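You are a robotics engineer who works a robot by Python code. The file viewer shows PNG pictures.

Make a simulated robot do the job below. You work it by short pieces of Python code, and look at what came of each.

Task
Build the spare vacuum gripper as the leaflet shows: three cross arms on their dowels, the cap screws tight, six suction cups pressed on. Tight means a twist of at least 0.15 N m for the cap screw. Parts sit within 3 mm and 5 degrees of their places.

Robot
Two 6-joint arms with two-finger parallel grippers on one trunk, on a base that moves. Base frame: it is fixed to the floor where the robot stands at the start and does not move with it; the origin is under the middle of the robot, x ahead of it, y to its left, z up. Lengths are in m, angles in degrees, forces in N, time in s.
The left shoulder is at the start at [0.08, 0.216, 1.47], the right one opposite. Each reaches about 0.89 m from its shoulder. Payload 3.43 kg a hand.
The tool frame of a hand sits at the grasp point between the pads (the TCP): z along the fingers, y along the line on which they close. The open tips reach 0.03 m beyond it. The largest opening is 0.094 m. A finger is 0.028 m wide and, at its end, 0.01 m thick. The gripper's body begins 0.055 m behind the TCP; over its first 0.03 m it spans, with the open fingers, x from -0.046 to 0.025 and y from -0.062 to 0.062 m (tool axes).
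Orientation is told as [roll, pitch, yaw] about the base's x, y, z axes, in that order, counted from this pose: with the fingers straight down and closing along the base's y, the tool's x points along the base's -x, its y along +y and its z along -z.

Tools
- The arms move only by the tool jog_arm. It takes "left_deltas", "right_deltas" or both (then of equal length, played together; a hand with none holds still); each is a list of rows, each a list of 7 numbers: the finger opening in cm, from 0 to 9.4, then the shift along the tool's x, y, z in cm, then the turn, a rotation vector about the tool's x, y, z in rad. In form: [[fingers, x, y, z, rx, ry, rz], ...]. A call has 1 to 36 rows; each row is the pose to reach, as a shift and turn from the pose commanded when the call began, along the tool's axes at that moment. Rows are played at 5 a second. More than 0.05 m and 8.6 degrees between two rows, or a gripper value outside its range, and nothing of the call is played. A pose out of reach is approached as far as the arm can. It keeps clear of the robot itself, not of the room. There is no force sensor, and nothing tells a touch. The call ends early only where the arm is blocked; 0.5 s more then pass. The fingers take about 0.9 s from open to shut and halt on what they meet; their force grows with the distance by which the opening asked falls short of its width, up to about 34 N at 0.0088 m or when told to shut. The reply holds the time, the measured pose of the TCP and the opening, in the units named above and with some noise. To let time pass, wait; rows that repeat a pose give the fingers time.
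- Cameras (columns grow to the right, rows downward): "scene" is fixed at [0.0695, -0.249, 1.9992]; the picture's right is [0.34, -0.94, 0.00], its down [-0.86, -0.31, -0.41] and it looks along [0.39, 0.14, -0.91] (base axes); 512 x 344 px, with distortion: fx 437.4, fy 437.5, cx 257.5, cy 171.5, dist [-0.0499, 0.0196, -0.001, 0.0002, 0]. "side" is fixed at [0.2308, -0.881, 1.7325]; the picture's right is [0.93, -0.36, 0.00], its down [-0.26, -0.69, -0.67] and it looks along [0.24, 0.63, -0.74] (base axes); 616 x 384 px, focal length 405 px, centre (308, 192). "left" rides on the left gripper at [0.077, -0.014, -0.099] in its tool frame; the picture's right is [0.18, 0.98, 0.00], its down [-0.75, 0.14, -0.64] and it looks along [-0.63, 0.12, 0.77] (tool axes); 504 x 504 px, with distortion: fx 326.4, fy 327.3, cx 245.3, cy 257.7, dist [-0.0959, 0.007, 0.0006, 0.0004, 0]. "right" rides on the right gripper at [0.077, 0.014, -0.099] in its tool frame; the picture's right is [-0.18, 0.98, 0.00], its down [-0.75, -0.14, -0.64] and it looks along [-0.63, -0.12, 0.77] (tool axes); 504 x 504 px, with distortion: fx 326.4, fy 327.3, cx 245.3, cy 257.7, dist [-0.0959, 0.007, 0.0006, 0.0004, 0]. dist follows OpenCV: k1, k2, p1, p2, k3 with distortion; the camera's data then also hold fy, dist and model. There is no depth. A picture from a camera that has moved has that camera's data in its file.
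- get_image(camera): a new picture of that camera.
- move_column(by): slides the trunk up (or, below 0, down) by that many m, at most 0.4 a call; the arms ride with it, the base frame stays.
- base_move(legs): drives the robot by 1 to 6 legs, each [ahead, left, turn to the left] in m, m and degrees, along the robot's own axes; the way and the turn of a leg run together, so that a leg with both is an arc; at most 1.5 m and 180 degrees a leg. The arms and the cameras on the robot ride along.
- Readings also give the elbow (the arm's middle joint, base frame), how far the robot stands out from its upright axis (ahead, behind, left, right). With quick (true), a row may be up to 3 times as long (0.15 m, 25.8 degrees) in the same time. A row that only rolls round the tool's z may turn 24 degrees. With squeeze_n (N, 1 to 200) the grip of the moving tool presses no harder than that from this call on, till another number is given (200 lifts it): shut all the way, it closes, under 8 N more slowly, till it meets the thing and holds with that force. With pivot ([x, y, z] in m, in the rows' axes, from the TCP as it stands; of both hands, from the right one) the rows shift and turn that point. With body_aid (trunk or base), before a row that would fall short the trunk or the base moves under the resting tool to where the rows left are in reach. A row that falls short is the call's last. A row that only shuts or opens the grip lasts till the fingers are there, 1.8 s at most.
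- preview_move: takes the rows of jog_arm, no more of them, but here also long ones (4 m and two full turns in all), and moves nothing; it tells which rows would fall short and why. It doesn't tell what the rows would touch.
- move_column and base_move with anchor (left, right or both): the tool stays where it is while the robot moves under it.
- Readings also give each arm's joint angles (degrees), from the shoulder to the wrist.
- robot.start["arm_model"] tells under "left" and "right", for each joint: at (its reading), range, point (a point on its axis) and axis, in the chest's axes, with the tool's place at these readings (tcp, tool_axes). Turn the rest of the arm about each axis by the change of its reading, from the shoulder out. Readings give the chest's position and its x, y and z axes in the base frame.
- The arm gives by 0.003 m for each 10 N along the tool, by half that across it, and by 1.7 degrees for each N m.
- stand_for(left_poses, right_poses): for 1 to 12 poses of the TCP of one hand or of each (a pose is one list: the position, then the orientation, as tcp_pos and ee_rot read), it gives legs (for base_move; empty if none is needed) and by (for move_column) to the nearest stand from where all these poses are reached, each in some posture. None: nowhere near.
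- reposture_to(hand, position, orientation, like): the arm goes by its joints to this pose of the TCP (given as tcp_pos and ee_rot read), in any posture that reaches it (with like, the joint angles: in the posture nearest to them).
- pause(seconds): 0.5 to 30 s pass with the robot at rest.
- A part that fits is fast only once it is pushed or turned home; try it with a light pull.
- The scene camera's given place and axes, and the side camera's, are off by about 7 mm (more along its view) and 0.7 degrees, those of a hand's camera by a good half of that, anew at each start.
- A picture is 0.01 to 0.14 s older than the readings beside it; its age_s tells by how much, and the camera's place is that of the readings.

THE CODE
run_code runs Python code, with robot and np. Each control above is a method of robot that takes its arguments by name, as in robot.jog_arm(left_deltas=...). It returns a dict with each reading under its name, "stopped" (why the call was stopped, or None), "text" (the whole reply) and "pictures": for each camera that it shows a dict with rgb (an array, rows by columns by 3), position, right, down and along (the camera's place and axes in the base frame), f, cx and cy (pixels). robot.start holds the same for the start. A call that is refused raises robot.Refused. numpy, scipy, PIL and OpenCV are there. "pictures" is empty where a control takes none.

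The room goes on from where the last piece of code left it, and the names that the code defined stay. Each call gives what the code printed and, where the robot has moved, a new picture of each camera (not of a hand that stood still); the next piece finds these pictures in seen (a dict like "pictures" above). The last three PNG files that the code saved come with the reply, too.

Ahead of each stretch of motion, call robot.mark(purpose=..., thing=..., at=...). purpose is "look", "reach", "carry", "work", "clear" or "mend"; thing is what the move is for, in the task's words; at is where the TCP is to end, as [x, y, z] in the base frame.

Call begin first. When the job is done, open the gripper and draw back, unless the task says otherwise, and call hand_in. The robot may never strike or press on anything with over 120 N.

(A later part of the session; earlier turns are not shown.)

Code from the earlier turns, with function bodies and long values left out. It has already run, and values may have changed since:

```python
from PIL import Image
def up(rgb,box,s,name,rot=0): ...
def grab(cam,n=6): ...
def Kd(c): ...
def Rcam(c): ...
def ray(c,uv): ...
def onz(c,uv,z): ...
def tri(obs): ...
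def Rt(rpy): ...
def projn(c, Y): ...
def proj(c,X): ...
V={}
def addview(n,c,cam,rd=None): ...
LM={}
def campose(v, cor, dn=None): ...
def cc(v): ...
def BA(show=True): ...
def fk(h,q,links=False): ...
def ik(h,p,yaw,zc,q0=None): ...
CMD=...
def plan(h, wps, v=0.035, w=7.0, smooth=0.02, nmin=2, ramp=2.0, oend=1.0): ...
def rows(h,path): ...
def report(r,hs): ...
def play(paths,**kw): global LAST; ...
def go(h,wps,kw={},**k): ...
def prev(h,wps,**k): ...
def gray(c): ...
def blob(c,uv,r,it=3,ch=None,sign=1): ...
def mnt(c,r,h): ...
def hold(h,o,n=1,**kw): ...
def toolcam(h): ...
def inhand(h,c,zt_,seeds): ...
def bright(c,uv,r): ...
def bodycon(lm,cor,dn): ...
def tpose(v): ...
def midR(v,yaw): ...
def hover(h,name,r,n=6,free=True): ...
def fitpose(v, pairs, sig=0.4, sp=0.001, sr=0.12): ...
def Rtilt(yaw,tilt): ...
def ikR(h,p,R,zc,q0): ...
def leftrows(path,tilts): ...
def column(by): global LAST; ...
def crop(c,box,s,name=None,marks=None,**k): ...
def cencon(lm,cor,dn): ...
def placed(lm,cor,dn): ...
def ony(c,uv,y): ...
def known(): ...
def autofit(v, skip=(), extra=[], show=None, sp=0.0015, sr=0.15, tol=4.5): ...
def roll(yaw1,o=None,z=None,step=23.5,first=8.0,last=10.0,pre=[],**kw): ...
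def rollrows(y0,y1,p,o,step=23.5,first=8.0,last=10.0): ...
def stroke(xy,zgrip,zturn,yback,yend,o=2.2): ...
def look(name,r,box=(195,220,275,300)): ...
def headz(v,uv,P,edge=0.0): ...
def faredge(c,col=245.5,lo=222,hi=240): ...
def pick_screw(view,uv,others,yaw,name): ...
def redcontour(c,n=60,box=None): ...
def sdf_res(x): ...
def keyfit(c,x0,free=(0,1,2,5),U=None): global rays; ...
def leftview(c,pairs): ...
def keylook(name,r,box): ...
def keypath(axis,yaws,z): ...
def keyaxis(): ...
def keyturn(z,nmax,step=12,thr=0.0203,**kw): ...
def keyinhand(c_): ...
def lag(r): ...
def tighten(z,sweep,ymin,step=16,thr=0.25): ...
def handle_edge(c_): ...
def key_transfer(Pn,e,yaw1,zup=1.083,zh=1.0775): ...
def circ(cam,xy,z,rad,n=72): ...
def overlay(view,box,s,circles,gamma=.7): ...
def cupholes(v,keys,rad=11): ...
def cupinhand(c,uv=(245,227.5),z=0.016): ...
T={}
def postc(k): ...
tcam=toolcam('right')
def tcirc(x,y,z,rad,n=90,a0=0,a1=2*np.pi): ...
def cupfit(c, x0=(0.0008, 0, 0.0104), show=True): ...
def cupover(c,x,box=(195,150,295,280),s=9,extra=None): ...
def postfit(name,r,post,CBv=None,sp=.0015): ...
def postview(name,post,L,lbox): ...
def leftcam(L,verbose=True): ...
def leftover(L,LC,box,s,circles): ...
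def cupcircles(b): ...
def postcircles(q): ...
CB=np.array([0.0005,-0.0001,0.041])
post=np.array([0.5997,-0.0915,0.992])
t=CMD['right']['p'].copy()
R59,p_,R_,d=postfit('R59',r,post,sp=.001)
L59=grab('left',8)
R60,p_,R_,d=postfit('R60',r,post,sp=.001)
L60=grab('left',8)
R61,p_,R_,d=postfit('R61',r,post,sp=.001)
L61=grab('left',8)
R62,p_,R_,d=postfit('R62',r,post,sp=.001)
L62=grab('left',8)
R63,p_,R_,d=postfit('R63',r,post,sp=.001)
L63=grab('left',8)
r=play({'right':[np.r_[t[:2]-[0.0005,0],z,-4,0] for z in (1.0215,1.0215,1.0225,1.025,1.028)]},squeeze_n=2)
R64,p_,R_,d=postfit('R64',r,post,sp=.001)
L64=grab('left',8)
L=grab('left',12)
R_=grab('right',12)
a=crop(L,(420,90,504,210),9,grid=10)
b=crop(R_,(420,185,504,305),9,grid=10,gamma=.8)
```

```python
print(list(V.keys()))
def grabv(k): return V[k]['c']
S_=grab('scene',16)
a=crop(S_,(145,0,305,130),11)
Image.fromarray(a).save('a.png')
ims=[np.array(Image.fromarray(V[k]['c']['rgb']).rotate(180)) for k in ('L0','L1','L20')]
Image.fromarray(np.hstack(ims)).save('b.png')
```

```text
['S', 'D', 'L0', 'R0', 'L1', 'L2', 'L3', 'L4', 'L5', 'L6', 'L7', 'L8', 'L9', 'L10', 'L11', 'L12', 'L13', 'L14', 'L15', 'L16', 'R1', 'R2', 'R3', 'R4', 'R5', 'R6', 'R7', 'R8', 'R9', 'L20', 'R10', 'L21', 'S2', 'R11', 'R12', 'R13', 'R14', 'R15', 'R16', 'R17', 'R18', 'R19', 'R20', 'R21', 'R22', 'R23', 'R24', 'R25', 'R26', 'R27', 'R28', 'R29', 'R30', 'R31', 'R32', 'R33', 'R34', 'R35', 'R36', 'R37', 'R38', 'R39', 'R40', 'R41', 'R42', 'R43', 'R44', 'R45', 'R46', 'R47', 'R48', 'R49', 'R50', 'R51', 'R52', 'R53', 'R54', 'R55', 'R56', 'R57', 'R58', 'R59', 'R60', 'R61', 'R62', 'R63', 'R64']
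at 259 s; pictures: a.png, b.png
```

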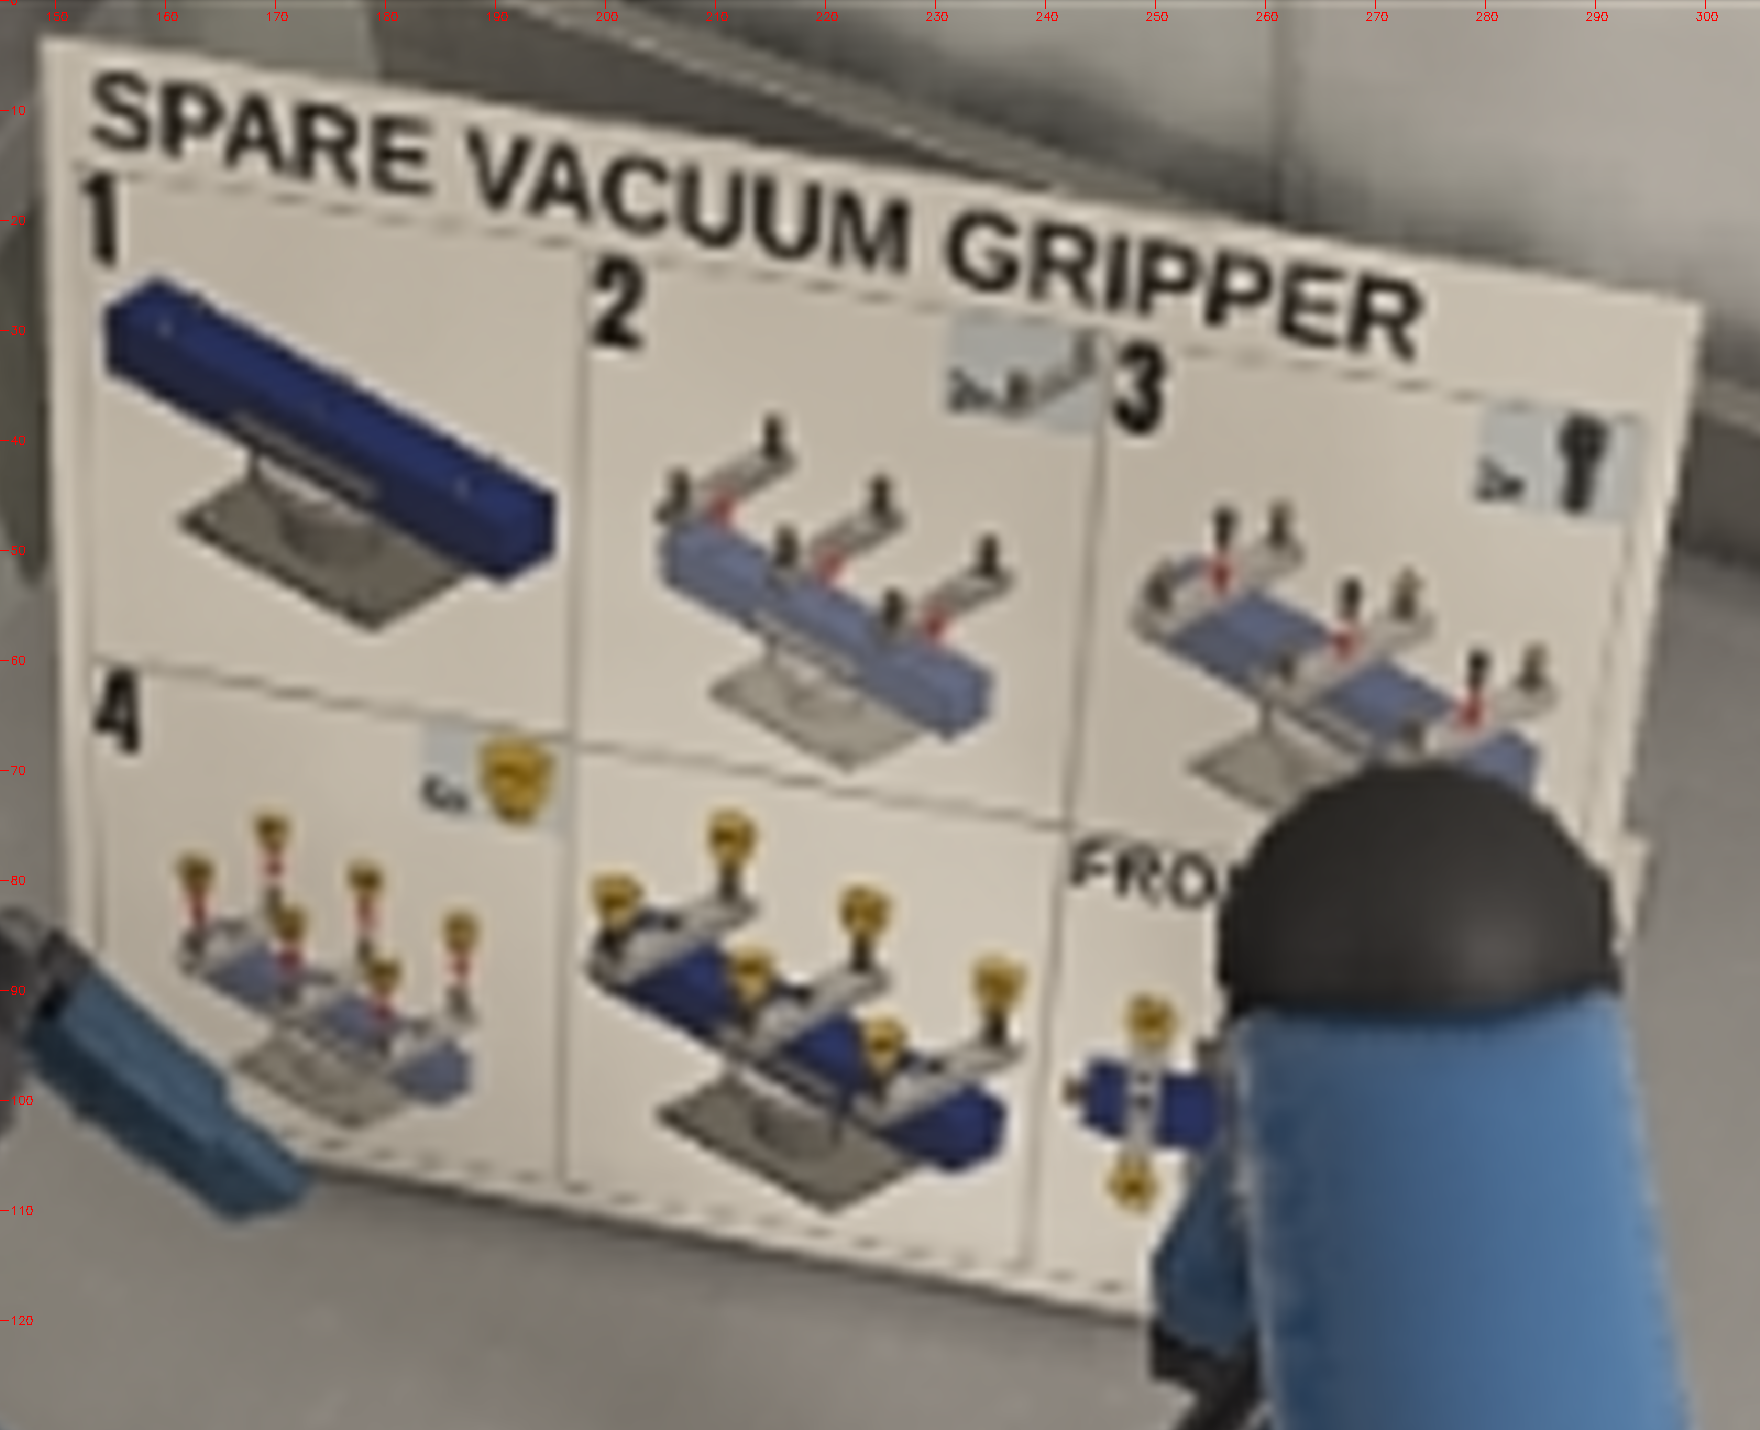

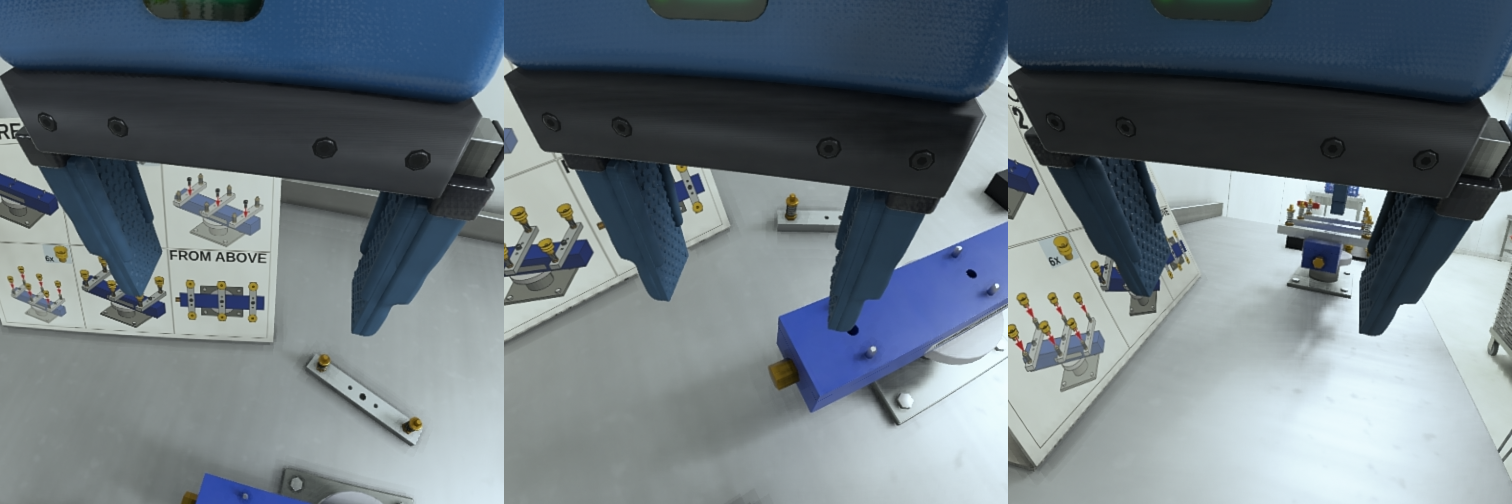

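```python
robot.mark(purpose='mend',thing='first suction cup did not stay home; check its fit on the barb',at=list(map(float,CMD['right']['p'])))
r=hold('right',3.7,squeeze_n=200)
R65,p_,R_,d=postfit('R65',r,post,sp=.001); L65=grab('left',8); cupfit(R65)
a=np.hstack([crop(L,(245,220,290,285),14,grid=10) for L in (L63,L64,L65)])
b=np.hstack([crop(L,(200,152,290,270),7,grid=10,gamma=.7) for L in (R63,R64,R65)])
Image.fromarray(np.vstack([a,b])).save('a.png')
```

```text
right t 260.2 pos [0.601, -0.0901, 1.0298] rot [-0.1, 0.1, -4.0] open 0.0372 | meas-cmd mm [0.9 0.1 1.8] dyaw 0.0 q [-25.4, 50.3, 0.0, 34.4, 0.0, -84.9, 29.3] chest 1.5028
fit dn [-0.01 -1.48 -0.45] [-0.   -0.01 -0.  ] res px [-0.2  0.1  0.1 -0.1]
R65 tcp [ 0.601  -0.0916  1.0294] tcp-cmd [ 0.9 -1.4  1.4] post-cup mm [-0.72  0.21  3.64]
cup rim centre in tool mm [-0.58 -0.18 16.76  0.33 -0.02] rms 0.52
at 260 s; pictures: scene, right, side, a.png
```

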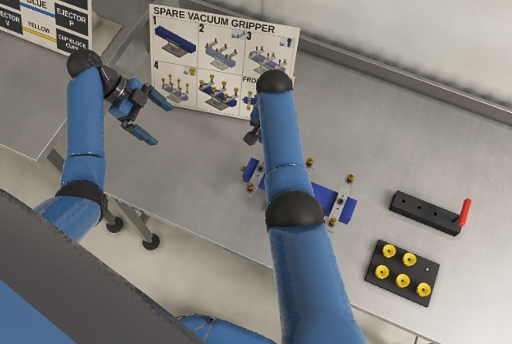

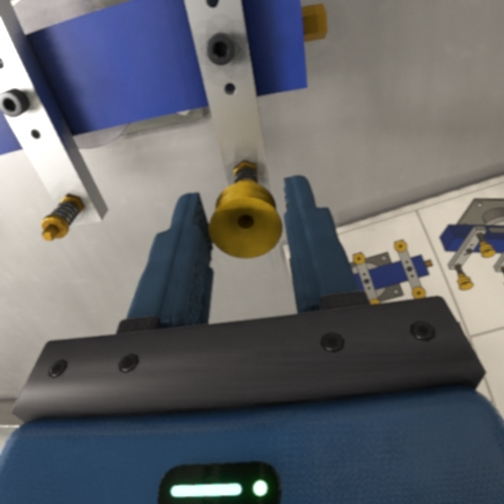

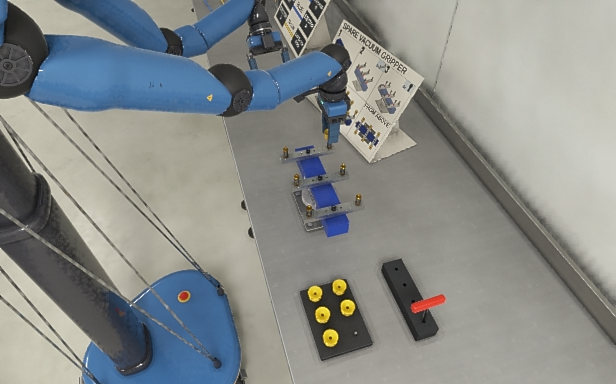

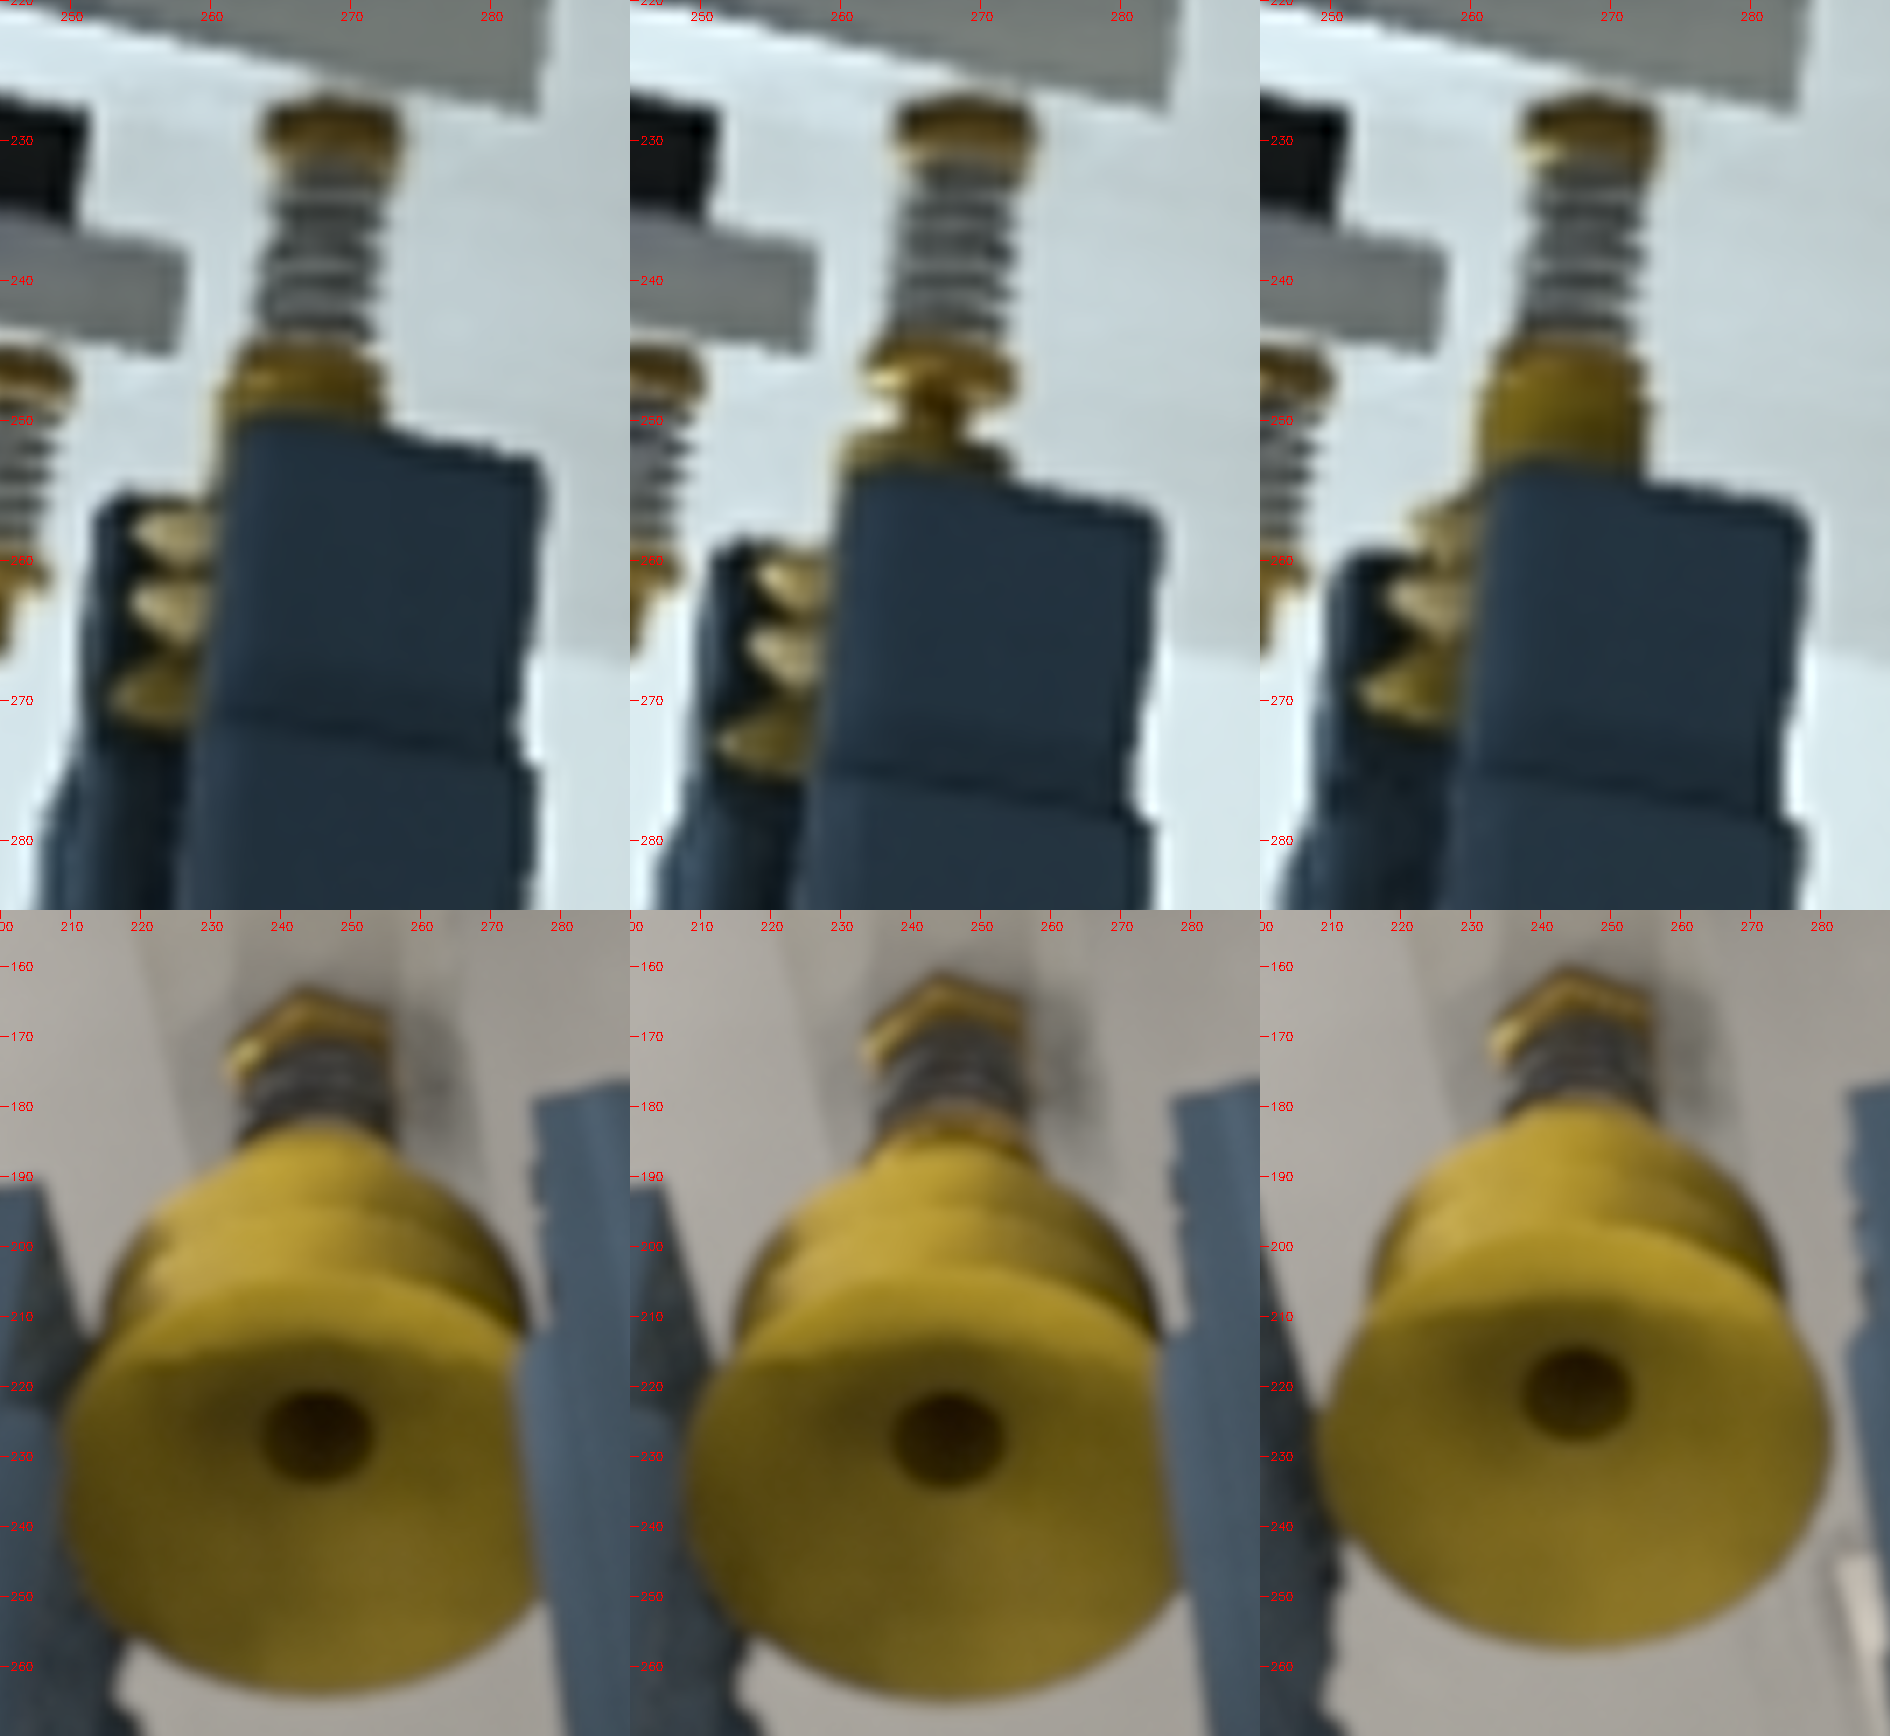

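```python
t=CMD['right']['p'].copy()
robot.mark(purpose='work',thing='press first suction cup home',at=[float(t[0]),float(t[1]),1.019])
r=hold('right',0)
r=play({'right':[np.r_[t[:2],z,-4,0] for z in (1.025,1.021,1.019,1.019,1.023,1.0265)]})
r=hold('right',0,n=4,squeeze_n=1)
R66,p_,R_,d=postfit('R66',r,post,sp=.001); L66=grab('left',8); cupfit(R66,x0=(0,0,0.0165))
robot.mark(purpose='work',thing='light pull on first suction cup',at=[float(t[0]),float(t[1]),1.033])
r=play({'right':[np.r_[t[:2],z,-4,0] for z in (1.028,1.030,1.033)]})
R67,p_,R_,d=postfit('R67',r,post,sp=.001); L67=grab('left',8); cupfit(R67,x0=(0,0,0.018))
a=np.hstack([crop(L,(245,220,290,285),14,grid=10) for L in (L65,L66,L67)])
b=np.hstack([crop(L,(200,152,290,270),7,grid=10,gamma=.7) for L in (R65,R66,R67)])
Image.fromarray(np.vstack([a,b])).save('a.png')
```

```text
right t 261.2 pos [0.6014, -0.09, 1.0295] rot [-0.1, 0.1, -4.0] open 0.0299 | meas-cmd mm [1.3 0.2 1.5] dyaw 0.0 q [-25.4, 50.5, 0.0, 33.9, 0.0, -84.6, 29.3] chest 1.5028
right t 262.7 pos [0.6013, -0.09, 1.0296] rot [0.1, 0.0, -4.0] open 0.0299 | meas-cmd mm [1.2 0.2 3.1] dyaw 0.0 q [-25.3, 50.2, 0.0, 34.6, 0.1, -84.8, 29.2] chest 1.5025
right t 263.7 pos [0.6013, -0.09, 1.0293] rot [-0.2, 0.1, -4.0] open 0.0313 | meas-cmd mm [1.2 0.2 2.8] dyaw 0.0 q [-25.4, 50.9, 0.0, 33.2, -0.1, -84.3, 29.3] chest 1.5038
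fit dn [ 0.05 -1.52 -0.48] [ 0.   -0.01 -0.01] res px [-0.2  0.1  0.1 -0.1]
R66 tcp [ 0.6013 -0.0915  1.0288] tcp-cmd [ 1.3 -1.3  2.3] post-cup mm [-1.07  0.22  4.18]
cup rim centre in tool mm [-0.34 -0.09 16.52  0.34 -0.02] rms 0.55
right t 264.9 pos [0.6014, -0.0904, 1.0337] rot [-0.2, 0.3, -4.1] open 0.0315 | meas-cmd mm [ 1.3 -0.2  0.7] dyaw -0.1 q [-25.3, 50.3, 0.0, 35.3, 0.0, -85.9, 29.3] chest 1.5044
fit dn [ 0.16 -1.21 -0.29] [-0.02 -0.01  0.04] res px [-0.1  0.   0.1  0. ]
R67 tcp [ 0.6016 -0.0916  1.0334] tcp-cmd [ 1.5 -1.4  0.4] post-cup mm [-1.14  0.31 -0.42]
cup rim centre in tool mm [-0.26 -0.07 21.39  0.34 -0.03] rms 0.4
at 265 s; pictures: scene, right, side, a.png
```

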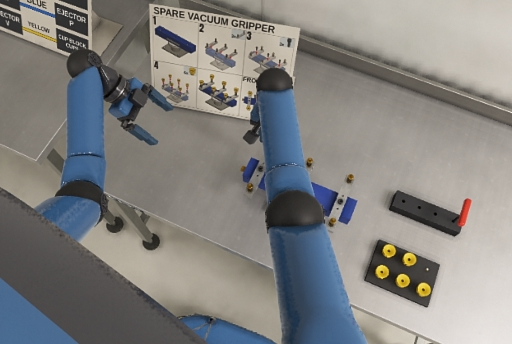

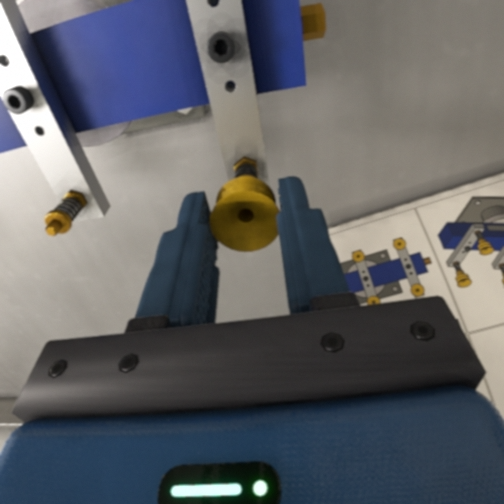

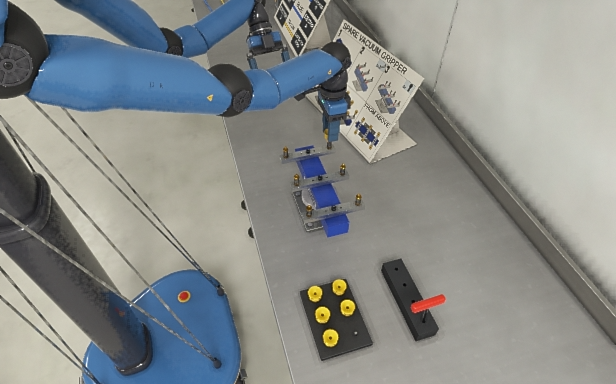

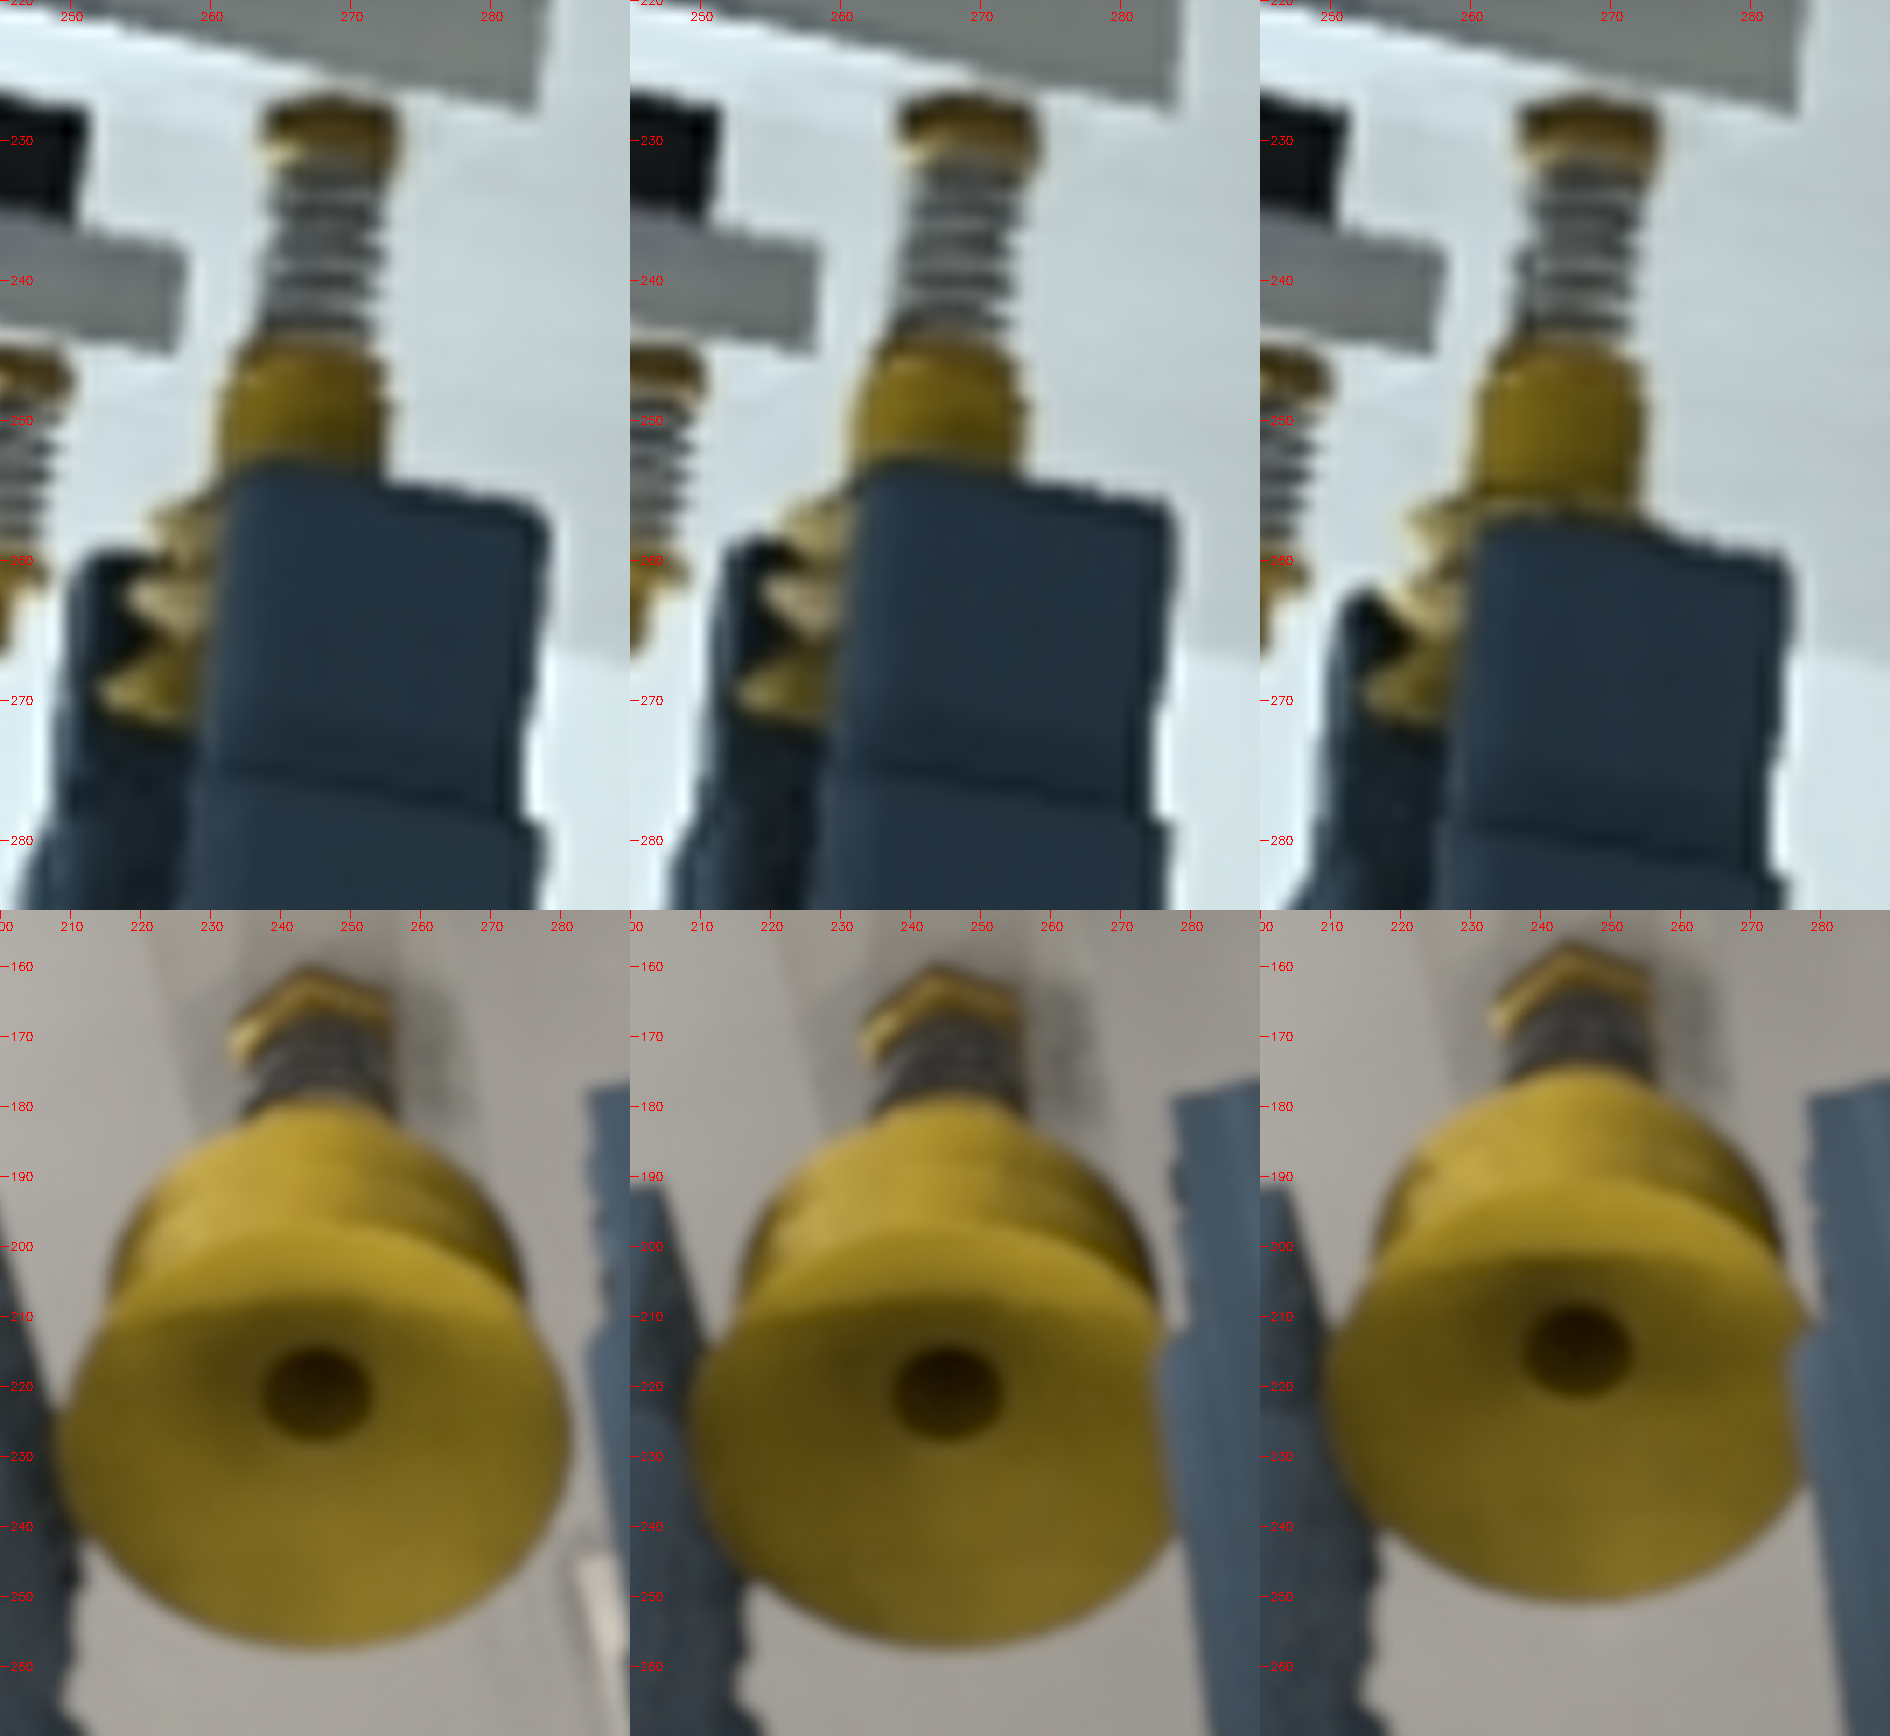

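```python
EP=np.array([0.0011,-0.0014,0.0009])   # actual minus command at the posts
ET=np.array([-0.0010,-0.0007,-0.0005]) # first guess at the tray
def trayfit(name,r,key,gone):
    c=hover('right',name,r,6,free=False); v=V[name]
    for it in range(2):
        cam=cc(v); pr=[]
        for k in ('u1','u2','u3','u4','u5','u6'):
            if k in gone: continue
            uv=proj(cam,LM[k])[0]; dist=(LM[k]-cam['position'])@cam['along']; rr=326*0.0034/dist*1.3
            if rr+1<uv[0]<503-rr and rr+1<uv[1]<290: pr.append((LM[k],np.array(blob(c,uv,rr,it=5)[0])+([0.3,0.6] if uv[1]>150 and uv[0]<400 else 0)))
        if it==0:
            import io,contextlib
            with contextlib.redirect_stdout(io.StringIO()): fitpose(v,pr,sp=.0012,sr=.12)
        else: p_,R_=fitpose(v,pr,sp=.0012,sr=.12)
    print(name,'n',len(pr),'tcp',np.round(p_,4),'tcp-cmd',np.round((p_-CMD['right']['p'])*1000,1),'cup-tcp',np.round((LM[key]-p_)*1000,1))
    cs=[(LM[k][:2],z,rad,(255,0,0)) for k in ('u1','u2','u3','u4','u5','u6') if k not in gone for z,rad in ((0.880,0.016),(0.874,0.0034))]
    Image.fromarray(overlay(name,(60,0,504,260),4,cs)).save('a.png')
    return p_,R_
def to_tray(key,via):
    c=CMD['right']; x,y,z=c['p']; u=LM[key]-ET
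    robot.mark(purpose='clear',thing='fitted suction cup',at=[float(x),float(y),1.056])
    r=hold('right',4.1,squeeze_n=200)
    p=plan('right',via+[(u[0]+0.002,u[1]+0.004,0.95,-4,4.1),(u[0],u[1],0.921,-4,4.1)],v=0.042,smooth=0.012)
    print(np.round(p,3)[:,:3].tolist()); pv=robot.preview_move(right_deltas=rows('right',p)); print(pv['text'])
    if 'every row' not in pv['text']: return None
    robot.mark(purpose='reach',thing='next suction cup',at=[float(u[0]),float(u[1]),0.921])
    return play({'right':p})
x,y,z=CMD['right']['p']
r=to_tray('u2',[(x,y,1.066,-4,4.1),(0.53,-0.30,1.05,-4,4.1),(0.50,-0.41,1.02,-4,4.1)])
if r: p_,R_=trayfit('R68',r,'u2',['u3'])
```

```text
right t 265.9 pos [0.6013, -0.0905, 1.0341] rot [-0.2, 0.3, -3.9] open 0.0405 | meas-cmd mm [ 1.2 -0.3  1.1] dyaw 0.1 q [-25.3, 50.4, 0.0, 35.1, 0.0, -85.9, 29.3] chest 1.5044
[[0.6, -0.09, 1.043], [0.595, -0.105, 1.064], [0.582, -0.143, 1.062], [0.57, -0.181, 1.059], [0.557, -0.219, 1.056], [0.544, -0.257, 1.053], [0.532, -0.296, 1.05], [0.521, -0.333, 1.041], [0.511, -0.371, 1.031], [0.5, -0.408, 1.019], [0.491, -0.442, 0.999], [0.481, -0.475, 0.978], [0.472, -0.507, 0.957], [0.467, -0.521, 0.931], [0.466, -0.523, 0.921]]
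every row is in reach
right t 269.3 pos [0.4663, -0.5227, 0.9235] rot [-0.1, 0.1, -4.0] open 0.0405 | meas-cmd mm [-0.1  0.   2.5] dyaw 0.0 q [21.8, 16.5, 0.0, 73.3, -0.1, -90.0, -17.9] chest 1.5044
fit dn [-0.08 -1.24  0.81] [0.01 0.02 0.05] res px [-0.  -0.1  0.  -0.1  0.3 -0.  -0.5  0.1  0.1  0. ]
R68 n 5 tcp [ 0.4662 -0.5239  0.9243] tcp-cmd [-0.2 -1.2  3.3] cup-tcp [ -0.8   0.5 -50.3]
at 269 s; pictures: scene, right, side, a.png
```

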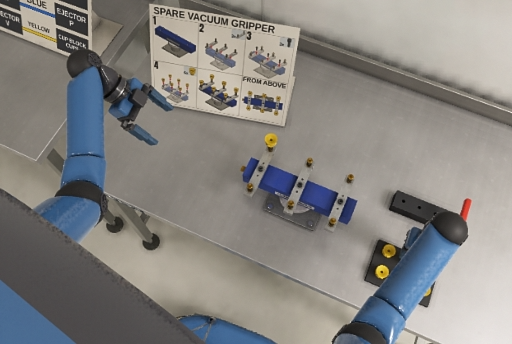

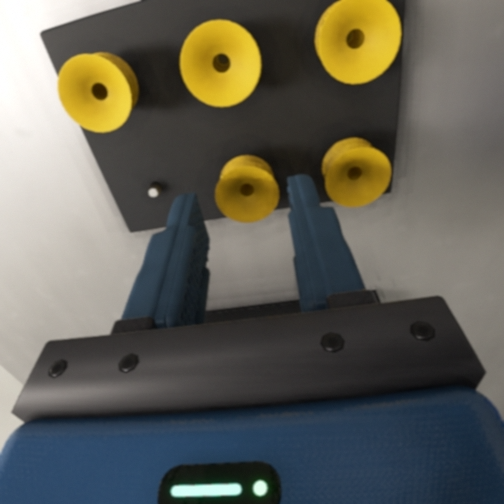

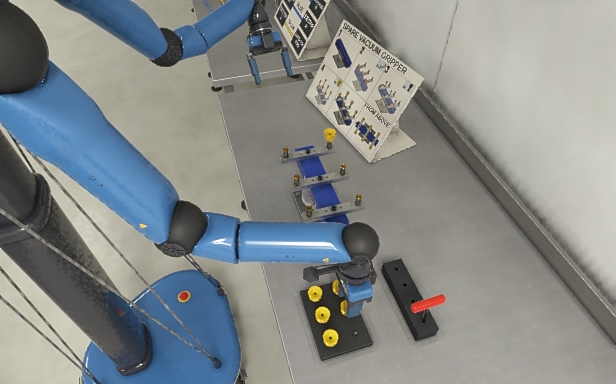

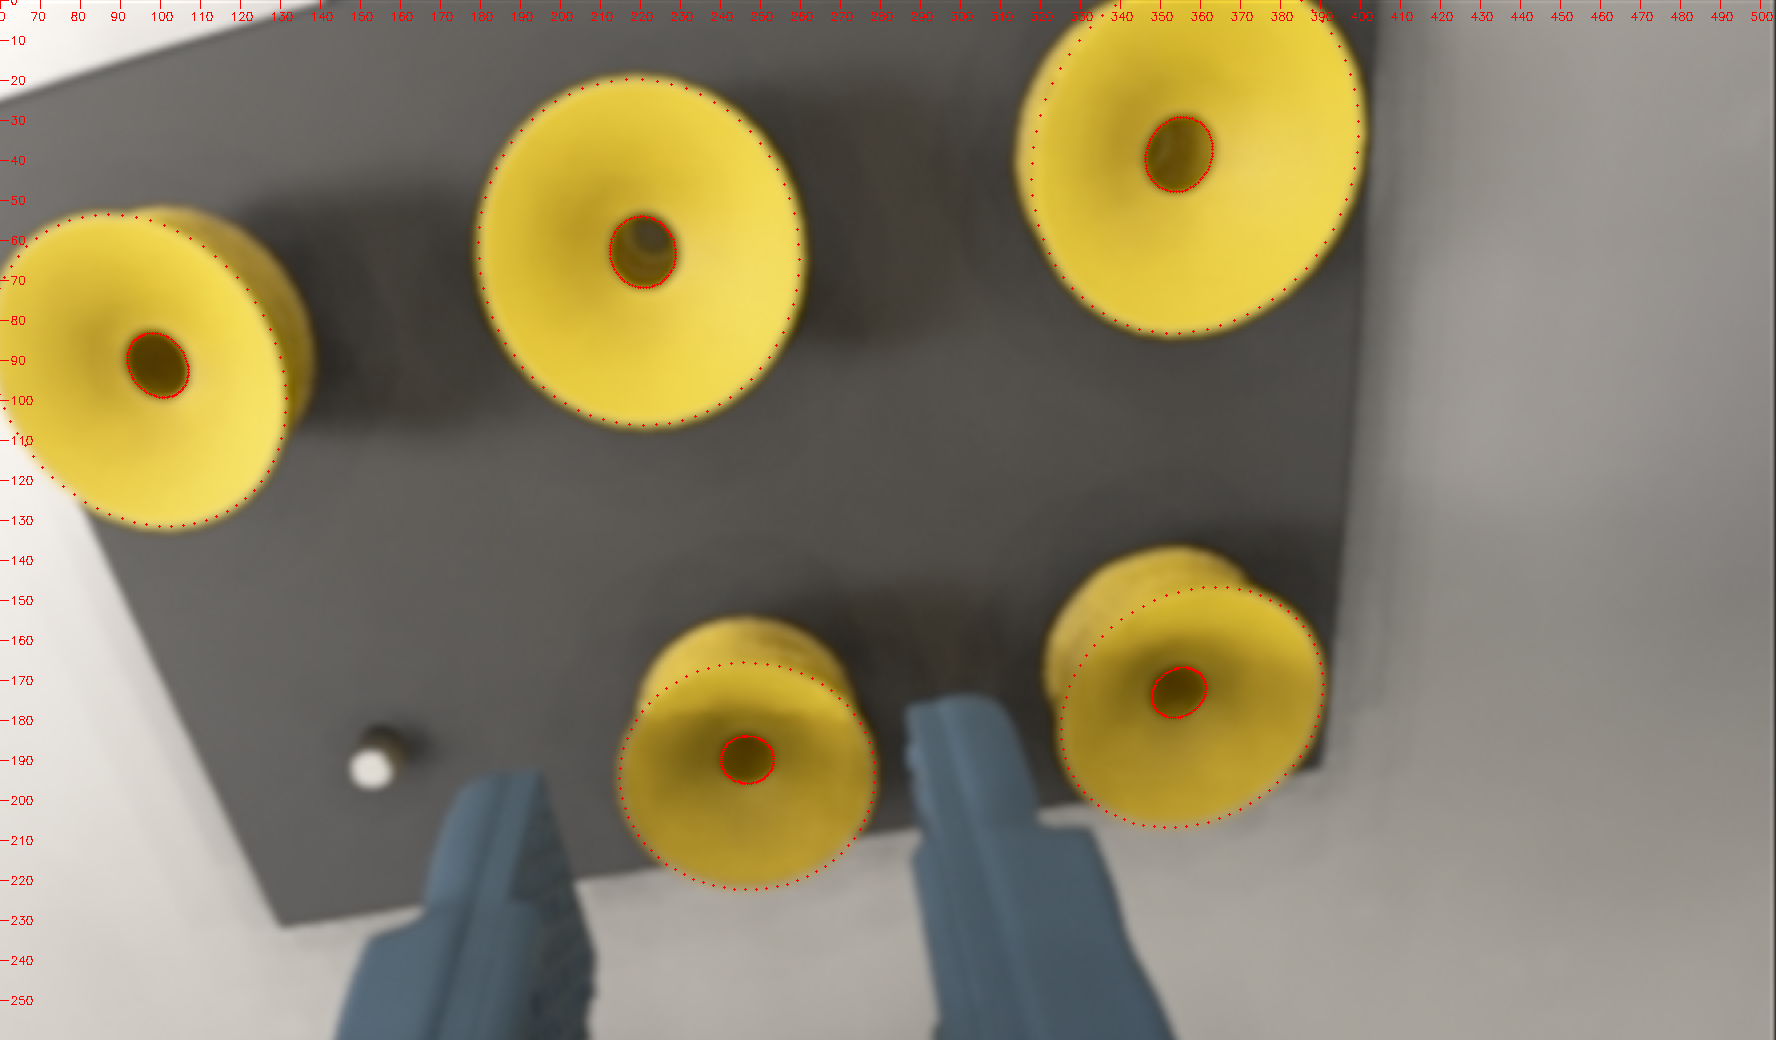

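```python
def pickcup(key,p_,name,gone,ez=None):
    e=p_-CMD['right']['p']; t=LM[key][:2]-e[:2]; zg=0.8905-(e[2] if ez is None else ez)
    robot.mark(purpose='reach',thing='suction cup',at=[float(t[0]),float(t[1]),float(zg)])
    r=play({'right':[np.r_[t,z,-4,4.1] for z in (0.916,0.905,0.894,zg)]+[np.r_[t,zg,-4,0]]},squeeze_n=200)
    q,R_=trayfit(name,r,key,gone+[key])
    c=V[name]['c']; zr=(R_.T@(np.r_[LM[key][:2],0.880]-q))
    x=cupfit(c,x0=(0,0,zr[2])); 
    # slide the fit along the line of sight to the known depth
    o=tcam['position']; x2=o+(x-o)*(zr[2]-o[2])/(x[2]-o[2])
    print('rim in tool: from pose',np.round(zr*1000,2),'from picture',np.round(x2*1000,2))
    return r,np.r_[x2[:2],zr[2]+0.0302]
def to_post(k,via,gap=0.010):
    c=CMD['right']; x,y,z=c['p']; R0=Rt([0,0,-4]); q=T[k]-R0@CB-EP+[0,0,gap]
    p=plan('right',[(x+.001,y+0.002,0.945,-4,0)]+via+[(q[0],q[1],q[2],-4,0)],v=0.042,smooth=0.015)
    print(np.round(p,3)[:,:3].tolist()); pv=robot.preview_move(right_deltas=rows('right',p)); print(pv['text'])
    if 'every row' not in pv['text']: return None
    robot.mark(purpose='carry',thing='suction cup to its post',at=list(map(float,q)))
    return play({'right':p})
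r,CB=pickcup('u2',p_,'R69',['u3'],ez=0.002); print(CB)
if 0.028<r['right_opening']<0.032:
    r=to_post('2f',[(0.51,-0.42,1.035,-4,0),(0.55,-0.31,1.055,-4,0),(0.588,-0.21,1.055,-4,0)],gap=0.005)
    if r:
        post=T['2f'].copy(); R70,p_,R_,d=postfit('R70',r,post,sp=.001); L70=grab('left',8)
        postview('R70',post,L70,(222,235,272,300))
```

```text
right t 271.2 pos [0.4657, -0.5235, 0.8907] rot [-0.1, 0.1, -4.0] open 0.0303 | meas-cmd mm [ 0.2 -1.2  2.2] dyaw 0.0 q [21.8, 17.4, 0.0, 66.1, -0.1, -83.7, -17.9] chest 1.5044
fit dn [-0.7  -0.77  0.88] [0.05 0.01 0.04] res px [-0.1  0.   0.3 -0.2 -0.5  0.2  0.2 -0.1]
R69 n 4 tcp [ 0.465  -0.5243  0.8916] tcp-cmd [-0.5 -2.   3.1] cup-tcp [  0.4   0.8 -17.6]
cup rim centre in tool mm [-0.74  0.21 11.87  0.31 -0.01] rms 0.38
rim in tool: from pose [-0.34  0.85 11.58] from picture [-0.53  0.25 11.58]
[-0.0005  0.0003  0.0418]
[[0.466, -0.522, 0.898], [0.467, -0.52, 0.928], [0.474, -0.502, 0.961], [0.487, -0.474, 0.986], [0.499, -0.446, 1.012], [0.511, -0.416, 1.034], [0.525, -0.379, 1.042], [0.538, -0.343, 1.049], [0.552, -0.306, 1.054], [0.566, -0.269, 1.055], [0.58, -0.232, 1.055], [0.589, -0.206, 1.045], [0.59, -0.199, 1.038]]
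every row is in reach
right t 274.3 pos [0.5915, -0.1993, 1.0403] rot [-0.1, 0.1, -4.0] open 0.0303 | meas-cmd mm [1.1 0.  2.4] dyaw 0.0 q [-15.8, 37.4, 0.0, 60.4, -0.1, -98.0, 19.8] chest 1.5028
fit dn [ 0.5  -0.37 -0.97] [ 0.02 -0.03  0.08] res px [-0.  -0.1 -0.1  0.2  0.2 -0.1]
R70 tcp [ 0.592  -0.1997  1.0393] tcp-cmd [ 1.6 -0.4  1.5] post-cup mm [-0.4  -0.98 -5.55]
at 274 s; pictures: scene, right, side, a.png
```

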